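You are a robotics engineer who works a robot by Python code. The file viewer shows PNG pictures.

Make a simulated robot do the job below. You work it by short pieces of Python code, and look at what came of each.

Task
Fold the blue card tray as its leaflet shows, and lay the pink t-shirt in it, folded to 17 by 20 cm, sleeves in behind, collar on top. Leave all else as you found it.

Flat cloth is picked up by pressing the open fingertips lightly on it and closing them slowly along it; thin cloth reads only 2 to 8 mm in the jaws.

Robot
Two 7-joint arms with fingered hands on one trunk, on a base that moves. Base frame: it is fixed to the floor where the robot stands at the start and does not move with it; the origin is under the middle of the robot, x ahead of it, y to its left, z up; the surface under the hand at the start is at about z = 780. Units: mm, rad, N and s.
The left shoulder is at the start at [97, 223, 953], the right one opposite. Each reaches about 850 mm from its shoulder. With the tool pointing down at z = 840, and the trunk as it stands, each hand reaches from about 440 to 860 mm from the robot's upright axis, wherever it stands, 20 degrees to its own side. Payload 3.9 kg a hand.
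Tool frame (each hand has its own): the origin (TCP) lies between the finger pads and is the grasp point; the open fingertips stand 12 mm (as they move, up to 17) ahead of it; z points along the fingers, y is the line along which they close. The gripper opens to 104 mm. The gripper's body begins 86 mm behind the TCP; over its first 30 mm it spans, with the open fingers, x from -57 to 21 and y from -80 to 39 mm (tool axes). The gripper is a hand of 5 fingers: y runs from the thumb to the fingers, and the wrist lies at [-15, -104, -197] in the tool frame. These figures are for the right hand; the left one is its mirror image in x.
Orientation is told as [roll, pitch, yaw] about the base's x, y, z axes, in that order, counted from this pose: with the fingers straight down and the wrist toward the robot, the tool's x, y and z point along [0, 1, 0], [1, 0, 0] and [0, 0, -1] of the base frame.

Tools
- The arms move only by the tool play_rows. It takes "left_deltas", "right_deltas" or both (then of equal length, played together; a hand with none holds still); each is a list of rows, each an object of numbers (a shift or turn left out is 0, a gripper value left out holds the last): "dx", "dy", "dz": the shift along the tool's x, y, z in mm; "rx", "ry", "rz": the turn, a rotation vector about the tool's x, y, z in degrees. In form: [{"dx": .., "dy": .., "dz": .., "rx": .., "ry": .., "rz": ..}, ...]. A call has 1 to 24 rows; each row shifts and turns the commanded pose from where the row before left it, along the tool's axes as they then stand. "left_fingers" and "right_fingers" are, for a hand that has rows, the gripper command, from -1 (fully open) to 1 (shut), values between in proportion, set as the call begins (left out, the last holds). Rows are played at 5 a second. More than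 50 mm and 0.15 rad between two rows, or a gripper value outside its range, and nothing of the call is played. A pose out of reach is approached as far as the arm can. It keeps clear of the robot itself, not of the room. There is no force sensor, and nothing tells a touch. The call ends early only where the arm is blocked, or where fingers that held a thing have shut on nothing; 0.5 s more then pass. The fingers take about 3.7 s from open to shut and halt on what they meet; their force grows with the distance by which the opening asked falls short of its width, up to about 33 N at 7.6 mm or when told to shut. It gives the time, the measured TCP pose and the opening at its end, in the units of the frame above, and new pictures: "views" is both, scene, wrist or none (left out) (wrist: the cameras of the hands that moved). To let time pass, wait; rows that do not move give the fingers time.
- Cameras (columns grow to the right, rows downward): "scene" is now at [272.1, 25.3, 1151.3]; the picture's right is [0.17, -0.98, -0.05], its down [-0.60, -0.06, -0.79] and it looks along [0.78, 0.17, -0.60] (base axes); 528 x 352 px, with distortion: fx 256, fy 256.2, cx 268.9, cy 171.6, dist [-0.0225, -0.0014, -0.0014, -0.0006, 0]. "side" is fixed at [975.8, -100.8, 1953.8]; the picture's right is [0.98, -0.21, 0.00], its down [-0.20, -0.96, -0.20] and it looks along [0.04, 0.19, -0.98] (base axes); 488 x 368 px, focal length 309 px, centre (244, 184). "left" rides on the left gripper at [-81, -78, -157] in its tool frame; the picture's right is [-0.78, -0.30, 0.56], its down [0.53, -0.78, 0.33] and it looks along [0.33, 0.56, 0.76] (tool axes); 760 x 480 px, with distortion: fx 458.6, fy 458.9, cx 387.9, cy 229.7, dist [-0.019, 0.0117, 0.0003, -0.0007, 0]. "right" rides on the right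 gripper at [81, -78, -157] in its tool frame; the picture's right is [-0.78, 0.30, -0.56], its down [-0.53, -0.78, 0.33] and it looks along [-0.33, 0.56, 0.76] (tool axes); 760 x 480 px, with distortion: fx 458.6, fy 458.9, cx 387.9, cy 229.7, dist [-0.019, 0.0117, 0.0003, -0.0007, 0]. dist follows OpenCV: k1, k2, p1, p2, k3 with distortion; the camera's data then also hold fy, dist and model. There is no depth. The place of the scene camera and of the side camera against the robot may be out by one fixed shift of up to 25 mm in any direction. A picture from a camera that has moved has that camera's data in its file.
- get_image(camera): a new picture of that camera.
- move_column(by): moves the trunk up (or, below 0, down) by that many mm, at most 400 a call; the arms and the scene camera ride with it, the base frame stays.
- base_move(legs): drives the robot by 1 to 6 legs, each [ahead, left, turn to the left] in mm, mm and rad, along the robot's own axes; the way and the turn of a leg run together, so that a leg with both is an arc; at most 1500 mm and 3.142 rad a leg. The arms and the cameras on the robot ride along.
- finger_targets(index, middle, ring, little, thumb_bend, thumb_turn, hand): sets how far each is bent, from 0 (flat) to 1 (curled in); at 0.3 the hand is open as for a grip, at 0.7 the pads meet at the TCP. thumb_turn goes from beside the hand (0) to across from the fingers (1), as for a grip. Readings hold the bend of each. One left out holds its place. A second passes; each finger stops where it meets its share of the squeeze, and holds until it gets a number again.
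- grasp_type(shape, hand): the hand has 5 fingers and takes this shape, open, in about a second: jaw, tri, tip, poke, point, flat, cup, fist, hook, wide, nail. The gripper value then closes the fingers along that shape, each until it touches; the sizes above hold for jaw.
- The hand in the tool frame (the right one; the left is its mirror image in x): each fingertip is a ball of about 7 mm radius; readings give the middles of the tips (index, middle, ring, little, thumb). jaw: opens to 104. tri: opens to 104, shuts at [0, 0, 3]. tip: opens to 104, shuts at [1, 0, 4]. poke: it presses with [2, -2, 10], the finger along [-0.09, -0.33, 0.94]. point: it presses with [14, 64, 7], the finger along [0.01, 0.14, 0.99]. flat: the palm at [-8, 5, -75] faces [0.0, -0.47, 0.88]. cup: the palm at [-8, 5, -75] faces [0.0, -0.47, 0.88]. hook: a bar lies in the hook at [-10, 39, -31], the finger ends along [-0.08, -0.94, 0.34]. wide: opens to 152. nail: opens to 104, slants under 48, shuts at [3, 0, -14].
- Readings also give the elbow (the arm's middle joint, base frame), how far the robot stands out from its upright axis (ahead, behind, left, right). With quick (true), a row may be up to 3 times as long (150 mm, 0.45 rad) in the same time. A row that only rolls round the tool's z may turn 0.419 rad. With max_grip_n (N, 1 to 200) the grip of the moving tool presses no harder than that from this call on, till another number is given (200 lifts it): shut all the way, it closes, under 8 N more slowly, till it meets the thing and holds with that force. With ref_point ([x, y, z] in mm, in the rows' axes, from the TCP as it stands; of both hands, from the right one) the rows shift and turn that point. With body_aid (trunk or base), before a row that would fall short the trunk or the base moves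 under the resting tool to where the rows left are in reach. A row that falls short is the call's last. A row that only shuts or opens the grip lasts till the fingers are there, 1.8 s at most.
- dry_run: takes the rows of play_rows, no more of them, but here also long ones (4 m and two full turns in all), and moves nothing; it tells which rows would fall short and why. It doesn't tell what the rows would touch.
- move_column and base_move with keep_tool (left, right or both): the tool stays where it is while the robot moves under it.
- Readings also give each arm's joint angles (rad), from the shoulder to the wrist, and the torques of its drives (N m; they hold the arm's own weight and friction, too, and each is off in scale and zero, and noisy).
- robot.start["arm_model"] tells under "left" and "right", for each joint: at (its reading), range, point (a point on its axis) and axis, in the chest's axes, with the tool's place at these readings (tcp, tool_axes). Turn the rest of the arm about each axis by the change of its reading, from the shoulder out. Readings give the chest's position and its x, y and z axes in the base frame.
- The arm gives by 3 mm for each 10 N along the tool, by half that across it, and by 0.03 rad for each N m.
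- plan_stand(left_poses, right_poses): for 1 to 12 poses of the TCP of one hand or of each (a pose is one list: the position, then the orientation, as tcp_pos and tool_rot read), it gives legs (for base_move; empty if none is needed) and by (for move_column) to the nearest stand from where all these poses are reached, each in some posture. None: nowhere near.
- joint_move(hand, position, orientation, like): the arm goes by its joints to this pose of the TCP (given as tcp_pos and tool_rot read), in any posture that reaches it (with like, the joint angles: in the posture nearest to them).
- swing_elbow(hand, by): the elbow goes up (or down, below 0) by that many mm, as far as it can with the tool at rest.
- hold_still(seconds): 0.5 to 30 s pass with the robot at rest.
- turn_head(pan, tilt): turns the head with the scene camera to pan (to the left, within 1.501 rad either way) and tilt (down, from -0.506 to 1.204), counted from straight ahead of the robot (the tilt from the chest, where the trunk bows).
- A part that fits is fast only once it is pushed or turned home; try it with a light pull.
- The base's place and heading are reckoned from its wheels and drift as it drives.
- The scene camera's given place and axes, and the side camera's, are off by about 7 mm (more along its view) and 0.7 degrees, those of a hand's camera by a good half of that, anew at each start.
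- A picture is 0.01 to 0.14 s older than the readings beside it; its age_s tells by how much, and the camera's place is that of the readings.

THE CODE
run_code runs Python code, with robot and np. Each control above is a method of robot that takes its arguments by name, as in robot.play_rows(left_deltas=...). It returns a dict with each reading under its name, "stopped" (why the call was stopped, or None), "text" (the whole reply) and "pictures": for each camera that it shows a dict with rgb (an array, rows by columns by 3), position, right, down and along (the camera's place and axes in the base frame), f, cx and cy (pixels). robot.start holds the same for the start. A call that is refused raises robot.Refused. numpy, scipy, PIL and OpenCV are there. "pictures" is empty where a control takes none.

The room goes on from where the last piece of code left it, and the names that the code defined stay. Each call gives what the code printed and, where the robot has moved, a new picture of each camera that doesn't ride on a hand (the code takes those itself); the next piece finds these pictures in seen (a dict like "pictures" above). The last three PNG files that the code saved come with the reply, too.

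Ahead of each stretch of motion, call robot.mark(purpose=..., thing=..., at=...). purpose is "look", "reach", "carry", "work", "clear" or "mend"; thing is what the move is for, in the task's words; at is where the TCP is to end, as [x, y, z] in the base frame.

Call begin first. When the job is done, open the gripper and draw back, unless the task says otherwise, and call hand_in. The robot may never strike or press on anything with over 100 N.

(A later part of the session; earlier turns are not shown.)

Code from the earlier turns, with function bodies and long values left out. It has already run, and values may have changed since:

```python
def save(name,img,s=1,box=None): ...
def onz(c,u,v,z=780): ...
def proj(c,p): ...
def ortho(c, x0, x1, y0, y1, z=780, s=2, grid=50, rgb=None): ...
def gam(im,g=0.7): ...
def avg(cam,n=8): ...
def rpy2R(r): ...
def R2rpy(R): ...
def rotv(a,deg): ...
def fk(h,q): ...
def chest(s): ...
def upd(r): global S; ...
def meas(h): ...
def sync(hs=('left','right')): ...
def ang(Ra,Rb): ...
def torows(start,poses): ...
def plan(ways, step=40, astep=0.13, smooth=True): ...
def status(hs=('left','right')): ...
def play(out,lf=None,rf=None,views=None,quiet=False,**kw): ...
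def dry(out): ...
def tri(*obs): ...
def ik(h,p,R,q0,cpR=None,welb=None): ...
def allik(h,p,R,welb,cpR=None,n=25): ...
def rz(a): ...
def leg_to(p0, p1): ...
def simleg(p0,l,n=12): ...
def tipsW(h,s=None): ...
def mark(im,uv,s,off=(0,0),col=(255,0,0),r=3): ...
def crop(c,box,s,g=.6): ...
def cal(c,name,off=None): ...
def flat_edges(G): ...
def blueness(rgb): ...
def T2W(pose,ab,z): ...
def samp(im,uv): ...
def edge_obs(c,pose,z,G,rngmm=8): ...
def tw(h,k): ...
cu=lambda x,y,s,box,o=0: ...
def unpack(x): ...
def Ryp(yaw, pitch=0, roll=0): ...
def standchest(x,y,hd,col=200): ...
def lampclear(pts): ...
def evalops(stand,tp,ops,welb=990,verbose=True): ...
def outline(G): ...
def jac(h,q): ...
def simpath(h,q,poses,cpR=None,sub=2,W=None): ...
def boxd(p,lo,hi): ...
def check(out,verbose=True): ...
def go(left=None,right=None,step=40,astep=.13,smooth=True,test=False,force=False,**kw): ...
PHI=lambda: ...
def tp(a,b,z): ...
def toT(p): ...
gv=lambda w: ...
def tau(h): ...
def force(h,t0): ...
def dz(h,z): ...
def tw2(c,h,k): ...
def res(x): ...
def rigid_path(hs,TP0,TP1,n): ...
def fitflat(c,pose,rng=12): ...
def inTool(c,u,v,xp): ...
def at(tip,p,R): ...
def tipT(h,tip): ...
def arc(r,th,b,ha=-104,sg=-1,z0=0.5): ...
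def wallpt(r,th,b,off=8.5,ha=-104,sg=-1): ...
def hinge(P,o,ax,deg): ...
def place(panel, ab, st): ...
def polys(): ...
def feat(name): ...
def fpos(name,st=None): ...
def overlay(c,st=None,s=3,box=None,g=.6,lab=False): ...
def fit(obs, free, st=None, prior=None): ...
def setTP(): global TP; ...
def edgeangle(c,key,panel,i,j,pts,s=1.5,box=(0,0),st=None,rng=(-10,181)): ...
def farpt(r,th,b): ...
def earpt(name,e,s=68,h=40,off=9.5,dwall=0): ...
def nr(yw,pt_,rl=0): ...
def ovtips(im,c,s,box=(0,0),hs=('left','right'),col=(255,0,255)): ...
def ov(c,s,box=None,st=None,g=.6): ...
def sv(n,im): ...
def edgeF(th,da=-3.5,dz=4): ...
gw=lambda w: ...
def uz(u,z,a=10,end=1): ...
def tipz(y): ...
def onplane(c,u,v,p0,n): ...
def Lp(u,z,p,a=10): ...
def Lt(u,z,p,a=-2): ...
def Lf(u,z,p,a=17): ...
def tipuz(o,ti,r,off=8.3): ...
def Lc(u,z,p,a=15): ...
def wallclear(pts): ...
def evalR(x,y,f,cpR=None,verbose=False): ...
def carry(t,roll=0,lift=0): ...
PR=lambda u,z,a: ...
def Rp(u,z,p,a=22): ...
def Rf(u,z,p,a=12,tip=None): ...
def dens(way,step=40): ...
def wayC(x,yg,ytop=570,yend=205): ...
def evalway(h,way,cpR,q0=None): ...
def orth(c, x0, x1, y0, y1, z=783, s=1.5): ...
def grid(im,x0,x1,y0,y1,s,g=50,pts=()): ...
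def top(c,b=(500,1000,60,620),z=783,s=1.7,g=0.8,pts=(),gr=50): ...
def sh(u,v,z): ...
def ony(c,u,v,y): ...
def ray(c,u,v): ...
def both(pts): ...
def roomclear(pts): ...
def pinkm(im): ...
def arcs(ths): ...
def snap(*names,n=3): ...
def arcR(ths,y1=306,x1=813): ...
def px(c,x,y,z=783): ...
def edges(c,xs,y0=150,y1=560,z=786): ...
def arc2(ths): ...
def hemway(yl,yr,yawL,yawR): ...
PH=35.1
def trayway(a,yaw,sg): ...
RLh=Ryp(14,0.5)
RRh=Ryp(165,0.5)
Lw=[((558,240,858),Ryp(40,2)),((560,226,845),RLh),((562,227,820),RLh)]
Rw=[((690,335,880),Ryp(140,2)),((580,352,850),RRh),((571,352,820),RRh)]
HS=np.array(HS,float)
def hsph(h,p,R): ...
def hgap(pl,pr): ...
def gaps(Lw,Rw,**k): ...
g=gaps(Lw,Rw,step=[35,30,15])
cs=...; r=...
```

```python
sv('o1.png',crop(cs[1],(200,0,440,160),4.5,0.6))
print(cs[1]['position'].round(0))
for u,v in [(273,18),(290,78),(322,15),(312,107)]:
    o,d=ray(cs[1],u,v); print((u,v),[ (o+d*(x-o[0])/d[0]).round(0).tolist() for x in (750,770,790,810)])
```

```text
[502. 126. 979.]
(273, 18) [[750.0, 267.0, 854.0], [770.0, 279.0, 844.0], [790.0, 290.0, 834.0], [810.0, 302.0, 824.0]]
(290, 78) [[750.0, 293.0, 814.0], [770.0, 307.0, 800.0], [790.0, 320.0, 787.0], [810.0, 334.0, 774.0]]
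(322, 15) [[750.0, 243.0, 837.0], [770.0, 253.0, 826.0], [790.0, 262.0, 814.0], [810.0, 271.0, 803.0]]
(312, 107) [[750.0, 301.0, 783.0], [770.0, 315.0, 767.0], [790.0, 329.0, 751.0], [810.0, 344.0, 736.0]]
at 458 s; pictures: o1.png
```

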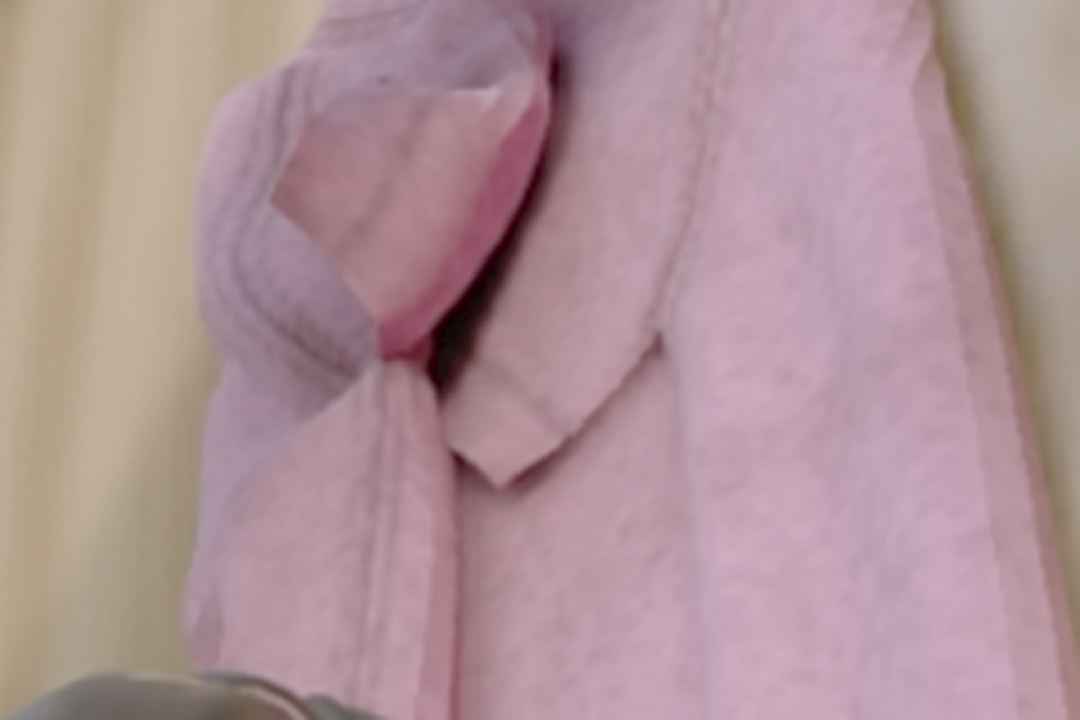

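```python
RLh=Ryp(14,0.2); RRh=Ryp(165,0.5)
Lw=[((566,228,802),RLh),((566,228,790.5),RLh)]
Rw=[((574,352,802),RRh),((574,352,790.5),RRh)]
r=go(left=Lw,right=Rw,step=[10,4]); print(r['stopped'])
tl,tr=tipsW('left'),tipsW('right'); print(np.round(tl,1)[[0,1,4]],np.round(tr,1)[[0,1,4]])
c0=snap('left','right',n=2)
sv('o1.png',np.hstack([crop(c0[0],(290,210,510,440),2.4),crop(c0[1],(270,210,490,440),2.4)]))
```

```text
check left 5 rows; least clearance desk 131 | limit j6 0.74 | err 0 | elbow z 953..960 end [303. -40. 953.]
 check right 5 rows; least clearance desk 132 | limit j2 0.18 | err 0 | elbow z 1028..1033 end [ 869.  106. 1028.]
left tcp [566.4 227.7 795. ] rpy [ 0.5 -0.5 14.1] err [ 0.4 -0.3  4.5] 0.6deg w 41.0 elbow [301.0, -40.0, 955.0] q [0.62, 0.74, -0.68, 1.75, 1.34, -1.24, -0.75]
right tcp [573.3 350.6 795.1] rpy [ -0.3  -0.5 165.1] err [-0.7 -1.4  4.6] 0.3deg w 40.2 elbow [881.0, 114.0, 1039.0] q [1.23, -0.18, -1.3, 0.62, 1.47, -0.89, -0.69]
None
[[593.2 229.3 791.4]
 [590.6 245.2 792. ]
 [538.7 221.  791.6]] [[547.3 351.9 791.6]
 [549.7 367.8 791.8]
 [600.4 342.7 791.3]]
at 459 s; pictures: scene, side, o1.png
```

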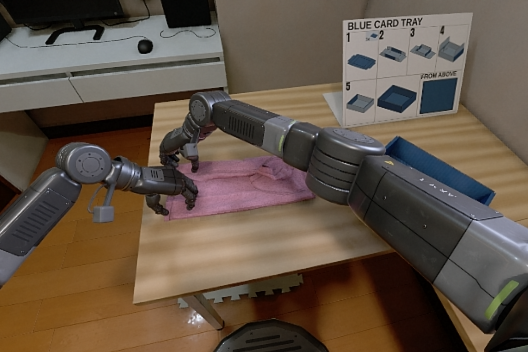

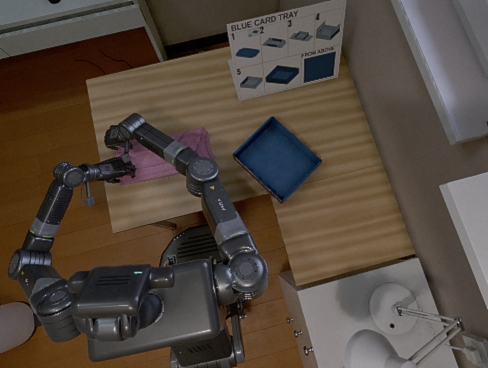

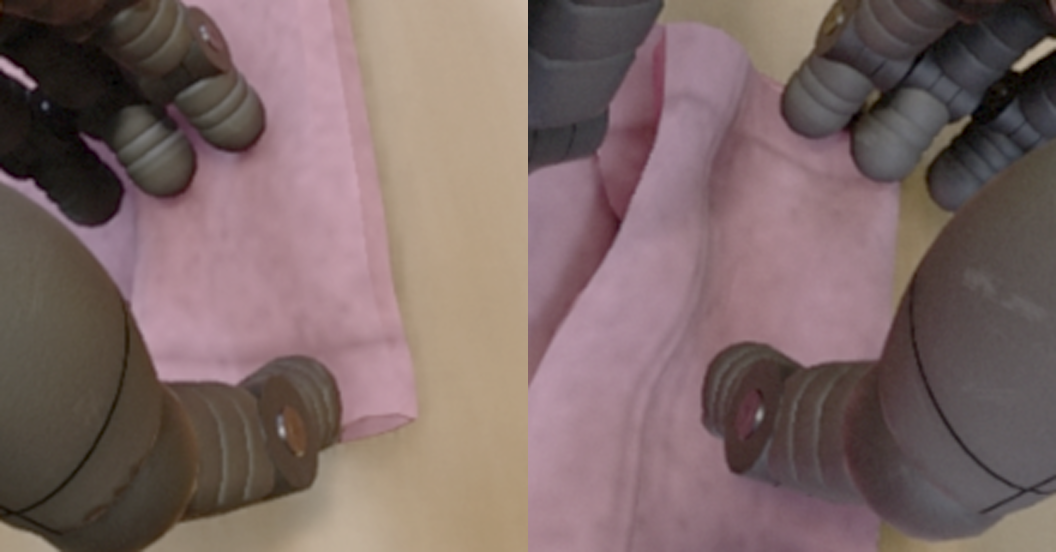

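```python
r=robot.play_rows(left_deltas=[{}],right_deltas=[{}],left_fingers=1,right_fingers=1); upd(r); print(r['stopped'],r['time_s'])
status()
cs=snap('scene','left','right','side',n=3)
sv('o1.png',np.hstack([crop(cs[1],(290,190,530,440),2.3),crop(cs[2],(250,190,490,440),2.3)]))
sv('o2.png',top(cs[0],(500,960,160,460),s=2.2,g=0.7))
```

```text
None 462.1
left tcp [566.9 227.8 795.5] rpy [ 0.6 -0.5 14. ] err [ 0.9 -0.2  5. ] 0.7deg w 0.0 elbow [301.0, -40.0, 955.0] q [0.62, 0.74, -0.68, 1.75, 1.34, -1.24, -0.75]
right tcp [573.9 351.9 794.7] rpy [ -0.4  -0.5 165.1] err [-0.1 -0.1  4.2] 0.4deg w 3.0 elbow [880.0, 114.0, 1039.0] q [1.23, -0.18, -1.3, 0.62, 1.47, -0.89, -0.69]
at 463 s; pictures: scene, side, o1.png, o2.png
```

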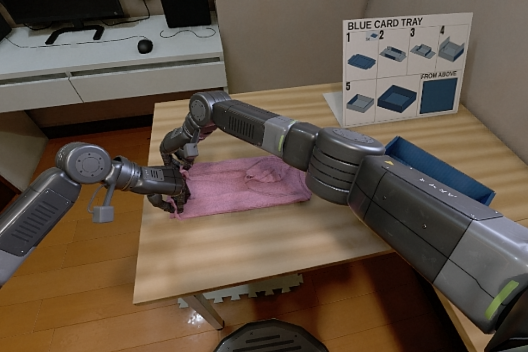

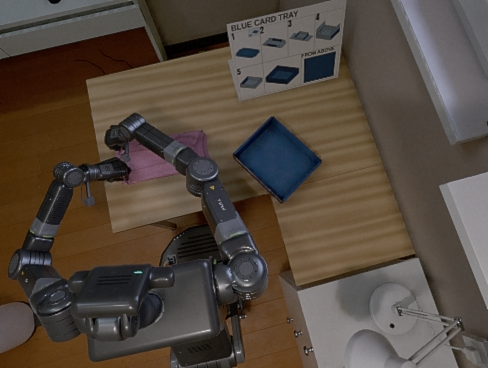

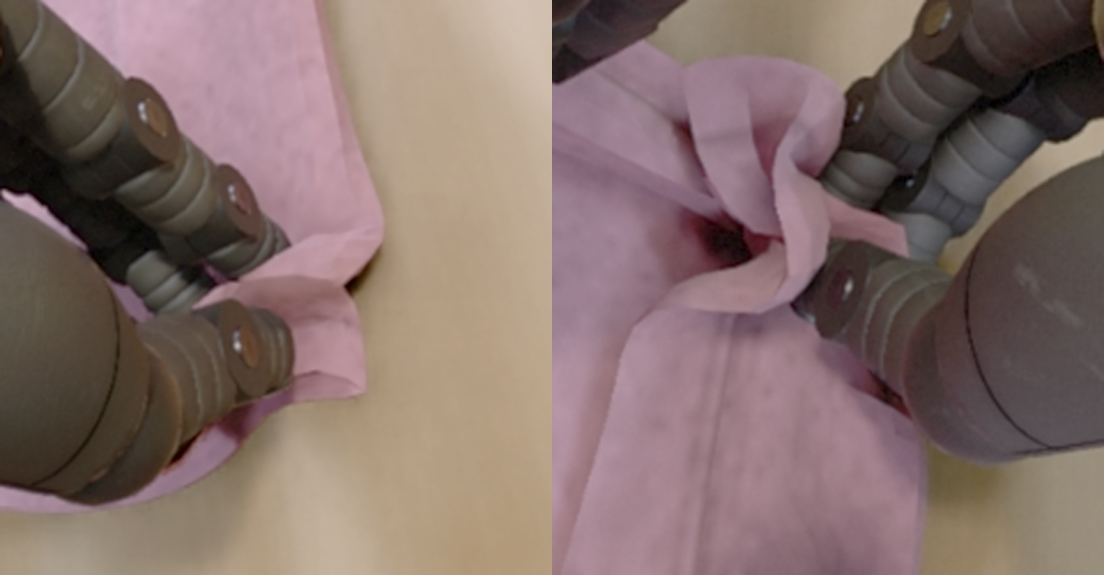

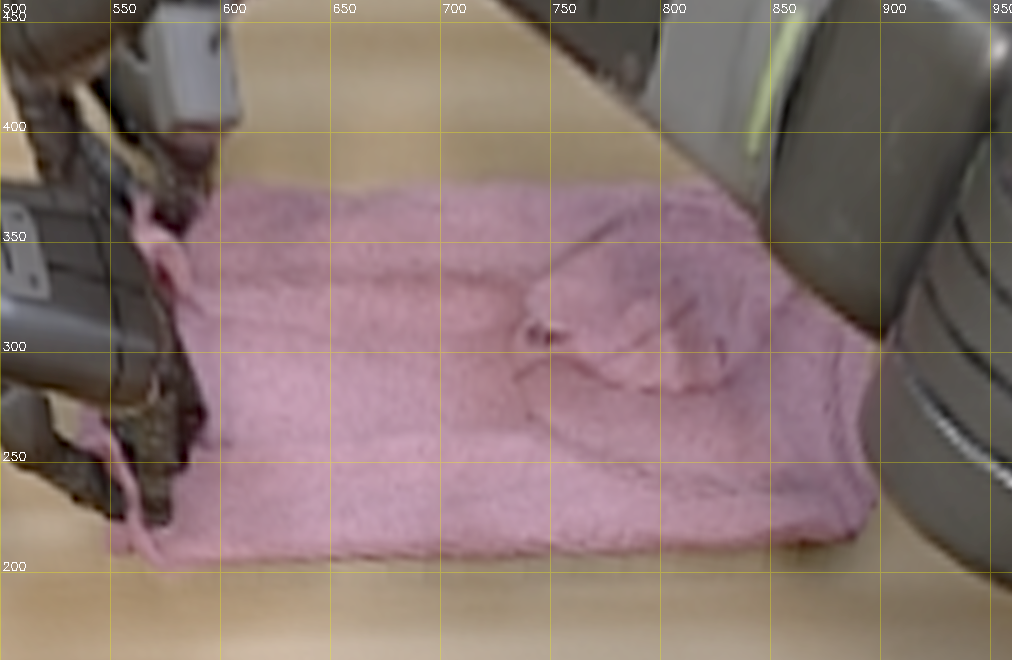

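```python
def arc3(ths,xe=818):
    L=[];R=[]
    for th in ths:
        t=th/180; c=np.cos(np.radians(th)); s_=np.sin(np.radians(th)); f=(1-c)/2
        T_=rotv((0,1,0),22*t); z=794+128*s_+24*t
        L.append(((566+(xe-566)*f,228+5*f,z),T_@Ryp(14-4*t,0.2)))
        R.append(((574+(xe-4-574)*f,352+8*f,z),T_@Ryp(165+5*t,0.5)))
    return L,R
print((rotv((0,1,0),22)@np.array([0,0,1.])).round(2))
Lw,Rw=arc3([10,25,45,65,85,105,125,145,162])
print(gaps(Lw,Rw)); r=go(left=Lw,right=Rw,step=26,smooth=False,test=True)
if 'every row' in r['text']:
    robot.mark(purpose='work',thing='pink t-shirt, fold the hem up to the shoulders',at=[814,360,818])
    Lw,Rw=arc3([10,25,45,65,85,105])
    r=go(left=Lw,right=Rw,step=24,smooth=False); print(r['stopped'])
    cs=snap('scene','left','right','side',n=3)
    sv('o1.png',np.hstack([gam(cs[1]['rgb'],0.7),gam(cs[2]['rgb'],0.7)])); sv('o3.png',crop(cs[0],(150,70,370,240),4.5,0.8)); sv('o2.png',top(cs[3],(560,960,160,460),s=2.2,g=0.6))
```

```text
[0.4 0.  0.9]
[35, 35, 35, 35, 36, 36, 36, 36, 36, 36, 35, 35, 35, 35, 35, 35, 35]
 check left 18 rows; least clearance desk 142 | limit j6 0.36 | err 0 | elbow z 958..1011 end [515. 101. 999.]
 check right 18 rows; least clearance tray 91 | limit j2 0.22 | err 0 | elbow z 1005..1065 end [1094.   76. 1005.]
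dry: every row is in reach
left fingertips at the last pose, as now bent (base frame): [[815.0, 227.0, 850.0], [811.0, 244.0, 851.0], [807.0, 259.0, 857.0], [810.0, 274.0, 869.0], [799.0, 231.0, 857.0]]
right fingertips at the last pose, as now bent (base frame): [[794.0, 351.0, 858.0], [803.0, 367.0, 853.0], [809.0, 387.0, 856.0], [814.0, 402.0, 868.0], [811.0, 353.0, 854.0]]
 check left 12 rows; least clearance desk 142 | limit j6 0.36 | err 0 | elbow z 958..1010 end [ 429.   93. 1010.]
 check right 12 rows; least clearance desk 145 | limit j2 0.22 | err 0 | elbow z 1043..1065 end [1057.  113. 1052.]
left tcp [724.6 230.3 932.5] rpy [ 3.2 12.4 12. ] err [-0.  -0.8  0.9] 0.6deg w 0.0 elbow [427.0, 96.0, 1009.0] q [1.1, 0.31, -0.92, 1.77, 1.15, -1.65, -0.22]
right tcp [725.  355.5 932.5] rpy [  2.4 -12.9 167.9] err [-0.1 -1.5  0.9] 0.4deg w 2.8 elbow [1070.0, 117.0, 1075.0] q [1.34, 0.4, -1.24, 1.24, 1.81, -0.99, -0.72]
None
at 466 s; pictures: scene, side, o1.png, o3.png, o2.png
```

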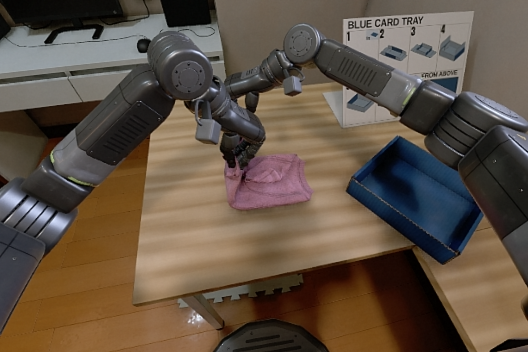

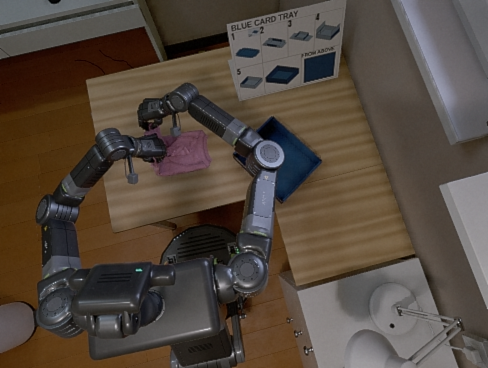

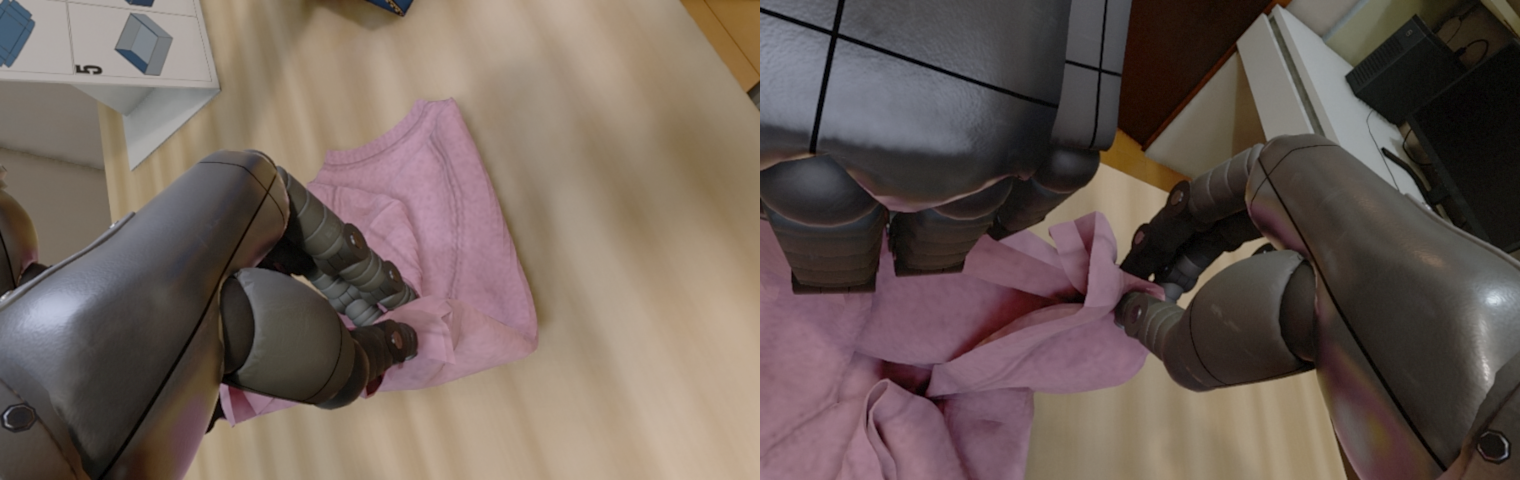

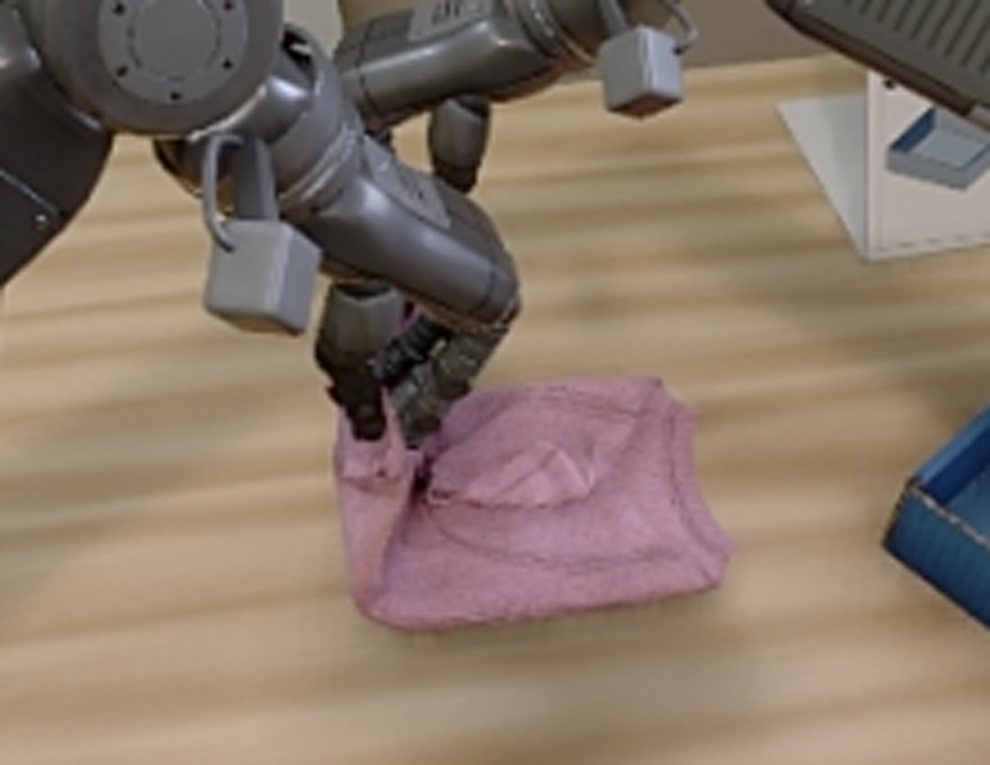

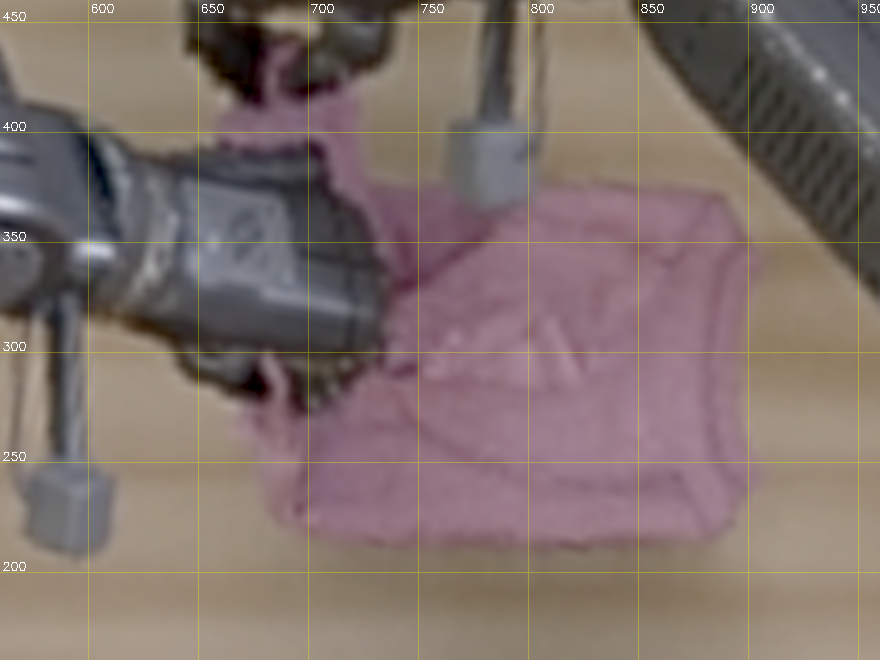

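```python
Lw,Rw=arc3([122,140,155,168])
r=go(left=Lw,right=Rw,step=22,smooth=False); print(r['stopped'])
cs=snap('scene','left','right','side',n=3)
sv('o1.png',np.hstack([gam(cs[1]['rgb'],0.7),gam(cs[2]['rgb'],0.7)])); sv('o3.png',top(cs[0],(640,960,160,460),z=792,s=3,g=0.7,gr=20)); sv('o2.png',top(cs[3],(640,960,160,460),z=792,s=3,g=0.6,gr=20))
```

```text
check left 8 rows; least clearance desk 140 | limit j6 0.37 | err 0 | elbow z 995..1010 end [519. 101. 995.]
 check right 8 rows; least clearance tray 89 | limit j2 0.83 | err 0 | elbow z 1014..1067 end [1104.   80. 1014.]
left tcp [815.9 232.2 843.9] rpy [ 4.4 19.9 11.2] err [ 0.7 -0.7  0.9] 0.6deg w 0.0 elbow [517.0, 101.0, 995.0] q [1.08, 0.04, -1.14, 1.45, 0.95, -1.54, -0.22]
right tcp [812.  359.3 844. ] rpy [  3.6 -20.5 169.2] err [ 0.6 -0.6  1. ] 0.3deg w 2.8 elbow [1104.0, 78.0, 1015.0] q [1.09, 0.51, -1.08, 1.09, 2.0, -1.04, -1.18]
None
at 468 s; pictures: scene, side, o1.png, o3.png, o2.png
```

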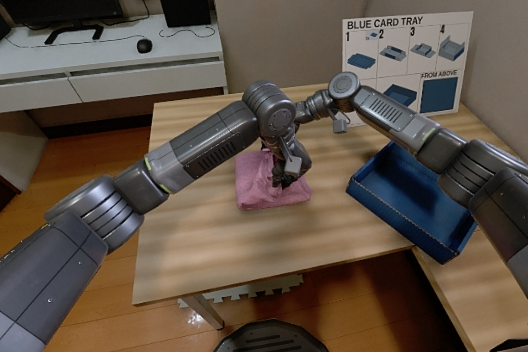

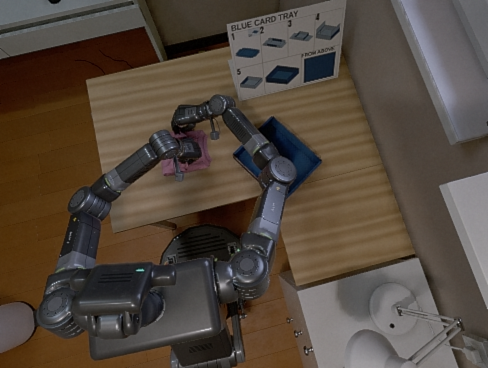

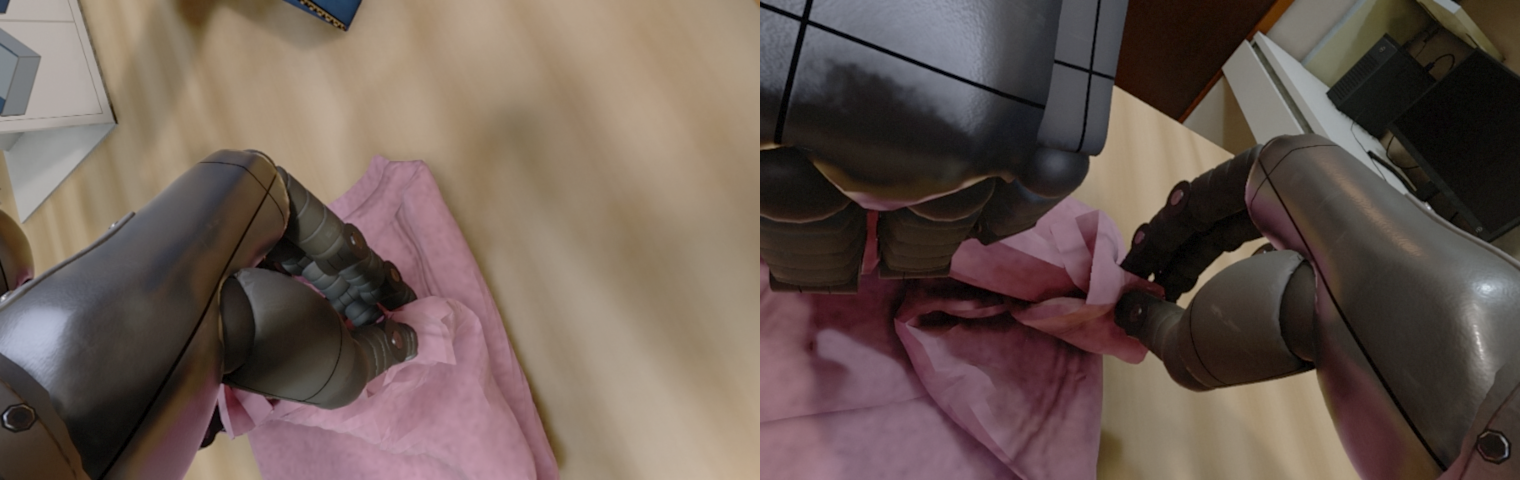

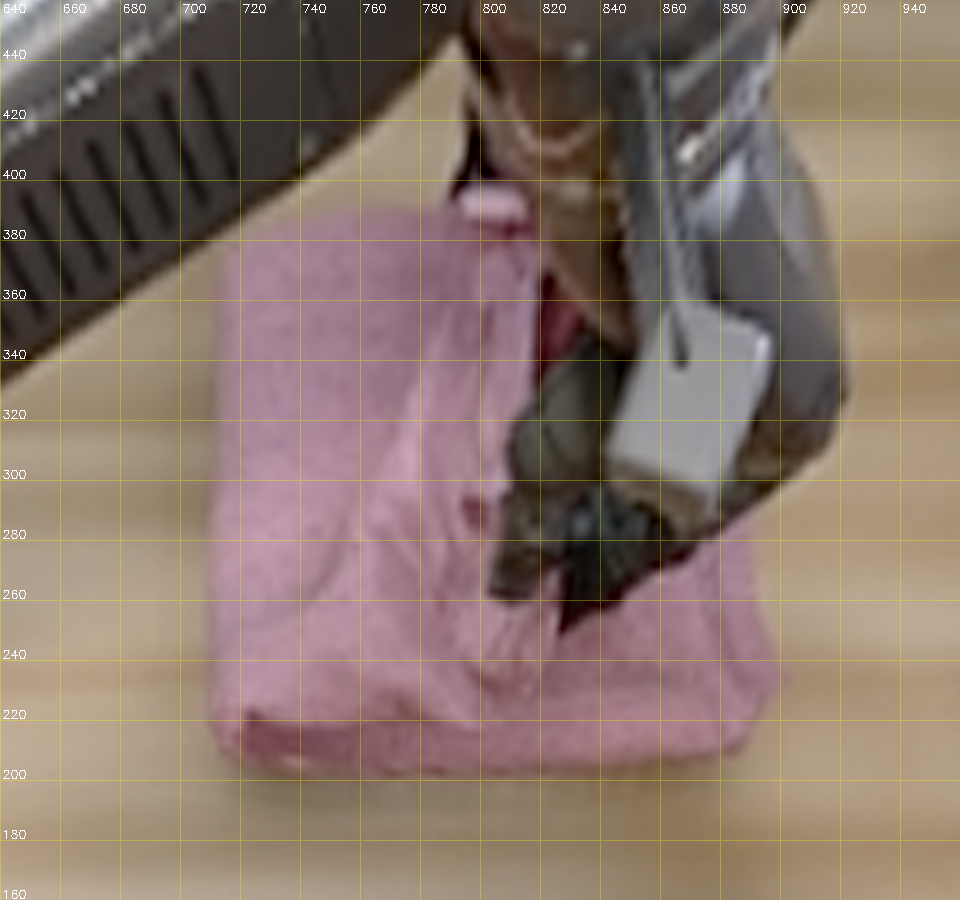

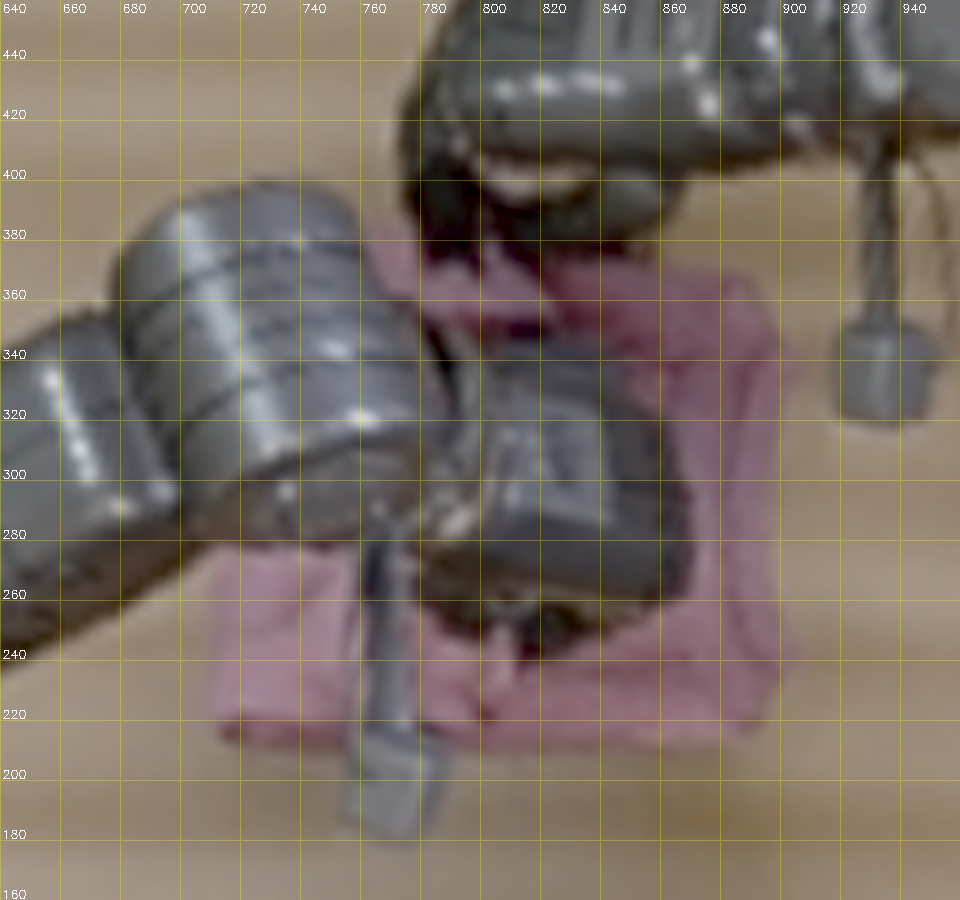

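```python
def pair(x,z,tilt,yl=233,yr=359,dx=-4):
    T_=rotv((0,1,0),tilt); return ((x,yl,z),T_@Ryp(10,0.2)),((x+dx,yr,z),T_@Ryp(170,0.5))
a,b=pair(812,820,20); r=go(left=[a],right=[b],step=8); print(r['stopped'])
robot.mark(purpose='work',thing='pink t-shirt, let go and brush the hem flat',at=[858,359,822])
W=[pair(829,823,10),pair(862,821,6),pair(850,880,0)]
r=go(left=[w[0] for w in W],right=[w[1] for w in W],step=[3.4,8,20],lf=gv(34),rf=gv(34),smooth=False); print(r['stopped'])
cs=snap('scene','left','right','side',n=3)
sv('o1.png',np.hstack([gam(cs[1]['rgb'],0.7),gam(cs[2]['rgb'],0.7)])); sv('o3.png',top(cs[0],(640,960,160,460),z=795,s=3,g=0.7,gr=20)); sv('o2.png',top(cs[3],(640,960,160,460),z=795,s=3,g=0.6,gr=20))
```

```text
check left 3 rows; least clearance desk 130 | limit j2 0.45 | err 0 | elbow z 984..991 end [514.  94. 984.]
 check right 3 rows; least clearance tray 72 | limit j5 0.86 | err 0 | elbow z 1004..1010 end [1095.   79. 1004.]
left tcp [811.9 232.1 821. ] rpy [ 4.1 19.5 11. ] err [-0.1 -0.9  1. ] 0.5deg w 0.0 elbow [512.0, 94.0, 983.0] q [1.04, 0.06, -1.15, 1.44, 0.93, -1.5, -0.24]
right tcp [808.1 358.5 821.5] rpy [  3.7 -20.  169.6] err [ 0.1 -0.5  1.5] 0.4deg w 2.8 elbow [1097.0, 79.0, 1009.0] q [1.08, 0.48, -1.11, 1.04, 2.02, -1.02, -1.23]
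None
 check left 15 rows; least clearance desk 110 | limit j2 0.44 | err 0 | elbow z 964..981 end [498.  87. 973.]
 check right 15 rows; least clearance tray 78 | limit j5 0.87 | err 0 | elbow z 1010..1076 end [1115.   99. 1076.]
left tcp [849.6 231.6 880.9] rpy [ 0.4 -0.1  9.9] err [-0.4 -1.4  0.9] 0.4deg w 35.0 elbow [496.0, 86.0, 973.0] q [0.99, 0.1, -0.98, 1.57, 1.04, -1.35, -0.27]
right tcp [846.4 357.8 881. ] rpy [ -0.2  -0.4 170.2] err [ 0.4 -1.2  1. ] 0.3deg w 35.5 elbow [1116.0, 97.0, 1077.0] q [1.32, 0.56, -1.29, 1.22, 1.77, -1.14, -0.87]
None
at 473 s; pictures: scene, side, o1.png, o3.png, o2.png
```

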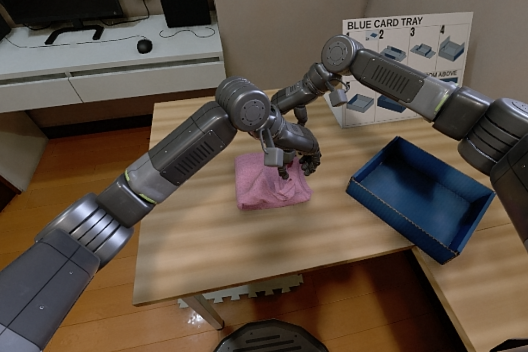

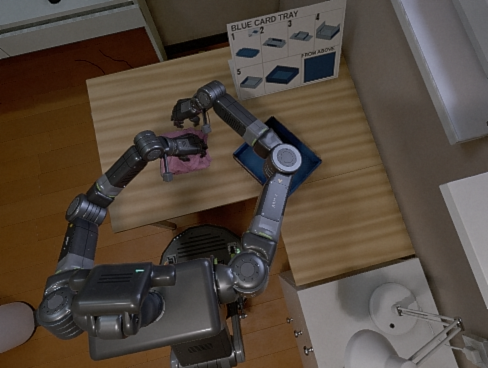

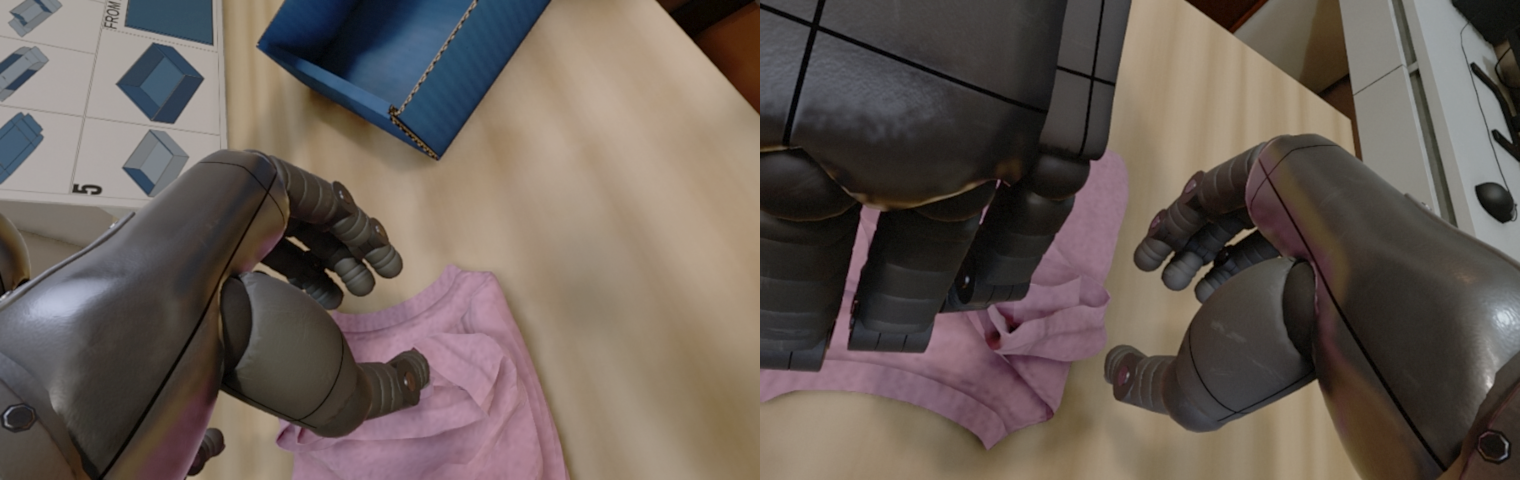

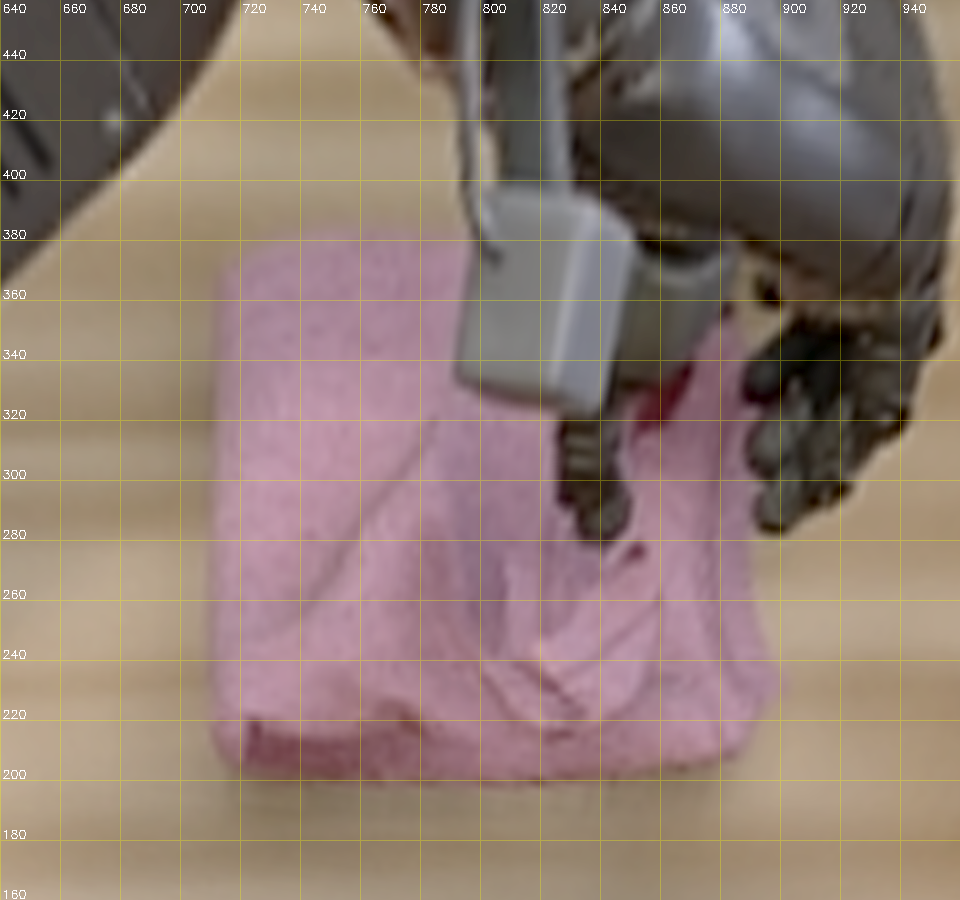

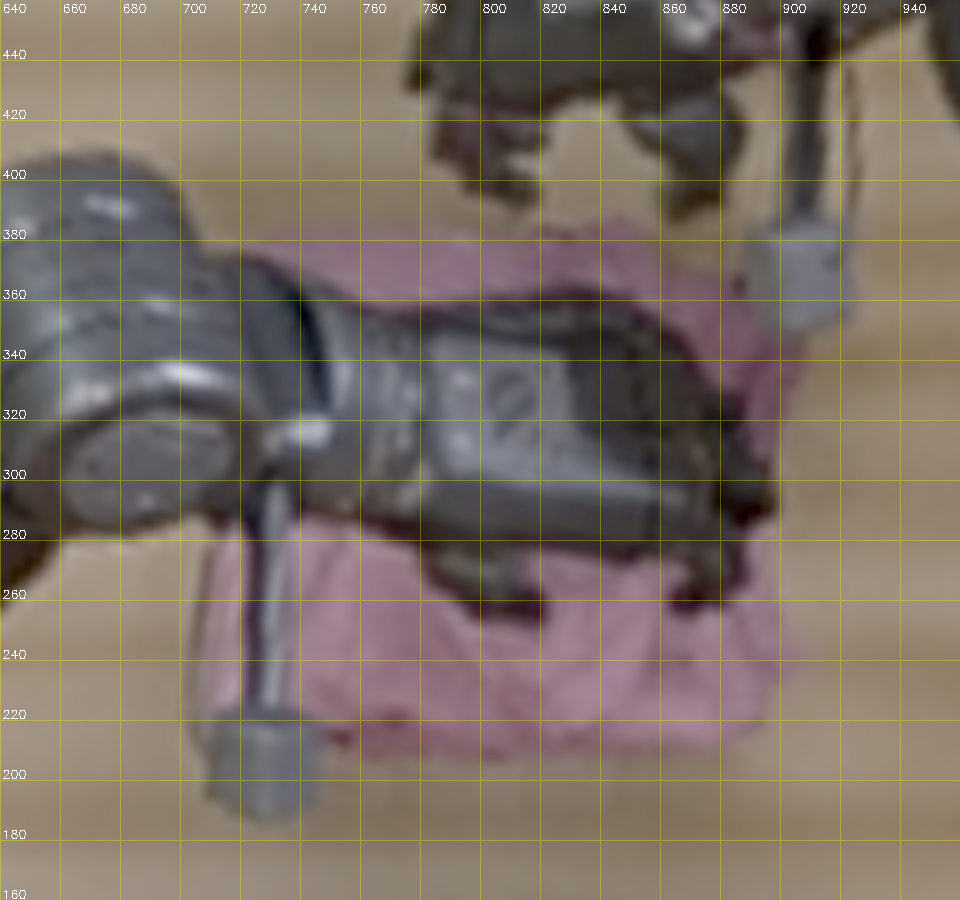

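```python
RLp=Ryp(5,6); RRp=Ryp(177,-6)
Lw=[((735,229,868),RLp),((718,229,842),RLp)]
Rw=[((735,343,868),RRp),((718,341,842),RRp)]
print(gaps(Lw,Rw))
robot.mark(purpose='reach',thing='pink t-shirt, folded end of the packet',at=[718,341,793])
r=go(left=Lw,right=Rw,step=[32,16],lf=gv(40),rf=gv(40)); print(r['stopped'])
cs=snap('scene','left','right','side',n=3)
tl,tr=tipsW('left'),tipsW('right'); print(np.round(tl,1)[[0,1,4]],np.round(tr,1)[[0,1,4]])
sv('o1.png',np.hstack([gam(cs[1]['rgb'],0.7),gam(cs[2]['rgb'],0.7)]))
sv('o2.png',np.hstack([top(cs[1],(660,820,170,310),z=797,s=4,pts=tl,gr=20,g=0.6),top(cs[2],(660,820,270,410),z=797,s=4,pts=tr,gr=20,g=0.6)]))
sv('o3.png',crop(cs[0],(210,120,340,230),7,0.8))
```

```text
[34, 33, 32, 31, 29, 29]
 check left 6 rows; least clearance desk 112 | limit j2 0.62 | err 0 | elbow z 947..966 end [384.  28. 947.]
 check right 6 rows; least clearance tray 157 | limit j2 0.61 | err 0 | elbow z 1069..1082 end [1010.  132. 1069.]
left tcp [718.2 228.6 842.9] rpy [ 0.3 -5.9  5.2] err [ 0.2 -0.4  0.9] 0.4deg w 39.5 elbow [383.0, 28.0, 946.0] q [0.8, 0.46, -0.83, 1.73, 1.28, -1.27, -0.62]
right tcp [718.6 340.2 842.5] rpy [ -0.3   6.3 177.2] err [ 0.6 -0.8  0.5] 0.5deg w 40.0 elbow [1012.0, 130.0, 1070.0] q [1.34, 0.22, -1.4, 1.06, 1.64, -1.12, -0.78]
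None
[[746.3 225.2 841.6]
 [744.4 242.9 841.5]
 [690.5 226.5 836.6]] [[692.2 335.2 835.7]
 [692.8 351.7 835.6]
 [747.3 338.5 843.5]]
at 476 s; pictures: scene, side, o1.png, o2.png, o3.png
```

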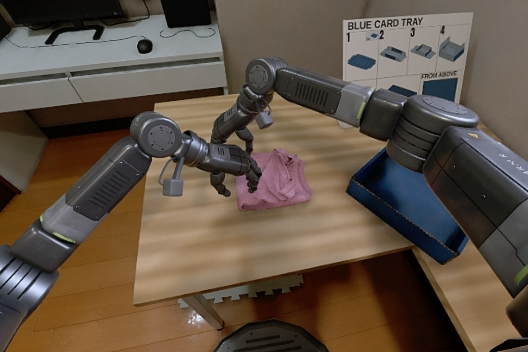

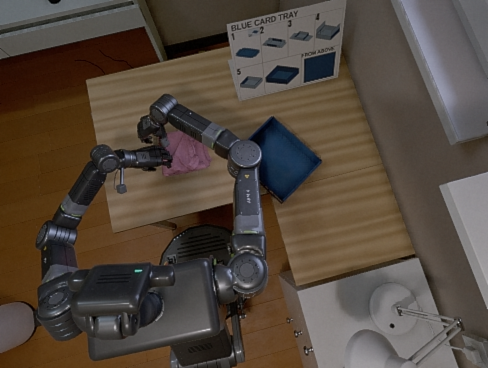

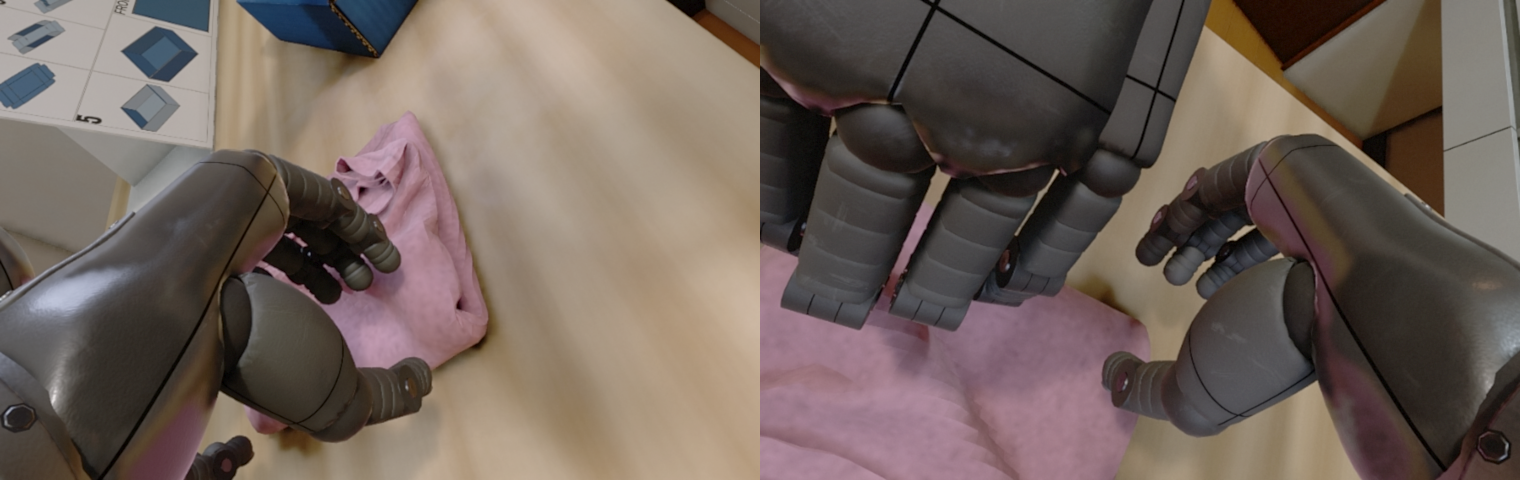

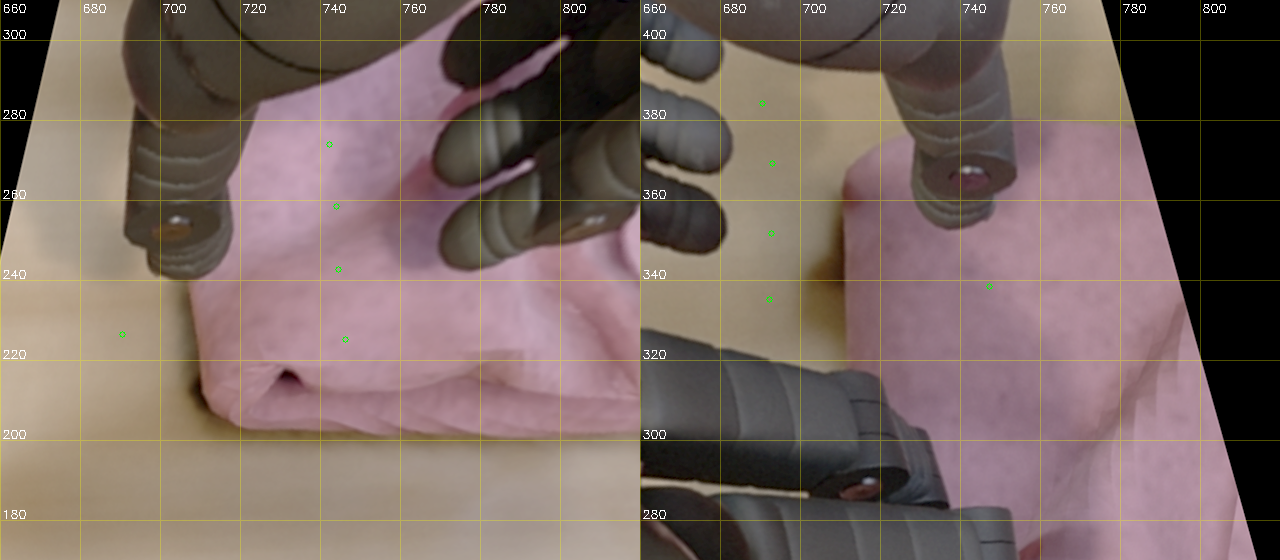

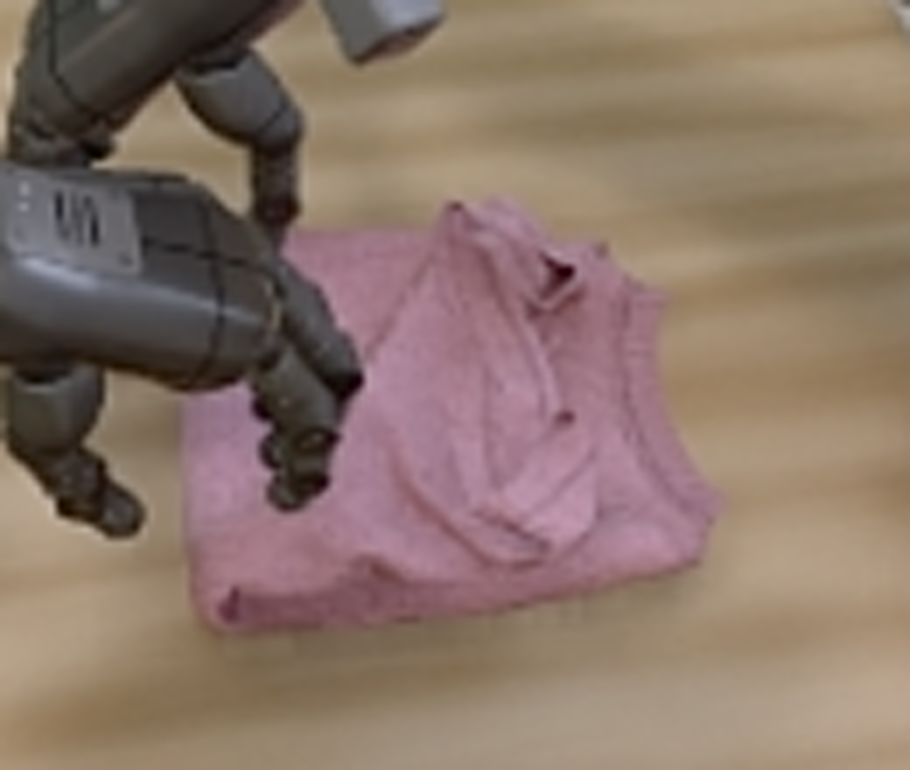

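```python
status()
cs=snap('scene','left','right','side')
import inspect
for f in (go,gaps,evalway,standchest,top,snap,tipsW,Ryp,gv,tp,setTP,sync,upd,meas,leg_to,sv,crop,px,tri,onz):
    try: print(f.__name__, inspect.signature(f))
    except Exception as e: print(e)
sv(cs[1]['rgb'],'l.png'); sv(cs[2]['rgb'],'r.png'); sv(cs[0]['rgb'],'s.png')
```

```text
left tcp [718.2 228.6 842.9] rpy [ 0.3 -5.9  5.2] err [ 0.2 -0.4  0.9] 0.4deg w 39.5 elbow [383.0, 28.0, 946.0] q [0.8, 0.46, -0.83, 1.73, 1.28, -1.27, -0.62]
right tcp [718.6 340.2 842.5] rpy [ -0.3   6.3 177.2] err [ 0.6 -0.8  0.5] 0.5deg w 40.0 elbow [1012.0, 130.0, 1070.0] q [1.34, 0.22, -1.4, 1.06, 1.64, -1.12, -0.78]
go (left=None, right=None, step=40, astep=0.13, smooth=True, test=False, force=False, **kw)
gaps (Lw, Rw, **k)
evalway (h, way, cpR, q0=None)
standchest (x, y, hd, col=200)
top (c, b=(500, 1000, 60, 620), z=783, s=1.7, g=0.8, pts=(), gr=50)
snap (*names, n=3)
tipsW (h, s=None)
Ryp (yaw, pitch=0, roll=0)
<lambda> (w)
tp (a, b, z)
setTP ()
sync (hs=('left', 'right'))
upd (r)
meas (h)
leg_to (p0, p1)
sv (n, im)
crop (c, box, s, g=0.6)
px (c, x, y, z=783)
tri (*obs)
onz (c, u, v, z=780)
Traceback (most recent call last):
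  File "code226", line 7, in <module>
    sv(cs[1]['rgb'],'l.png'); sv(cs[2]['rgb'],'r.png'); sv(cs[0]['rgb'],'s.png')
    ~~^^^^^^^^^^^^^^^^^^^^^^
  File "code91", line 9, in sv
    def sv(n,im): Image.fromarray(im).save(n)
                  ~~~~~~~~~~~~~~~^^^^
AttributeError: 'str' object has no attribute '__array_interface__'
at 476 s; pictures: none, as the robot has not moved
```

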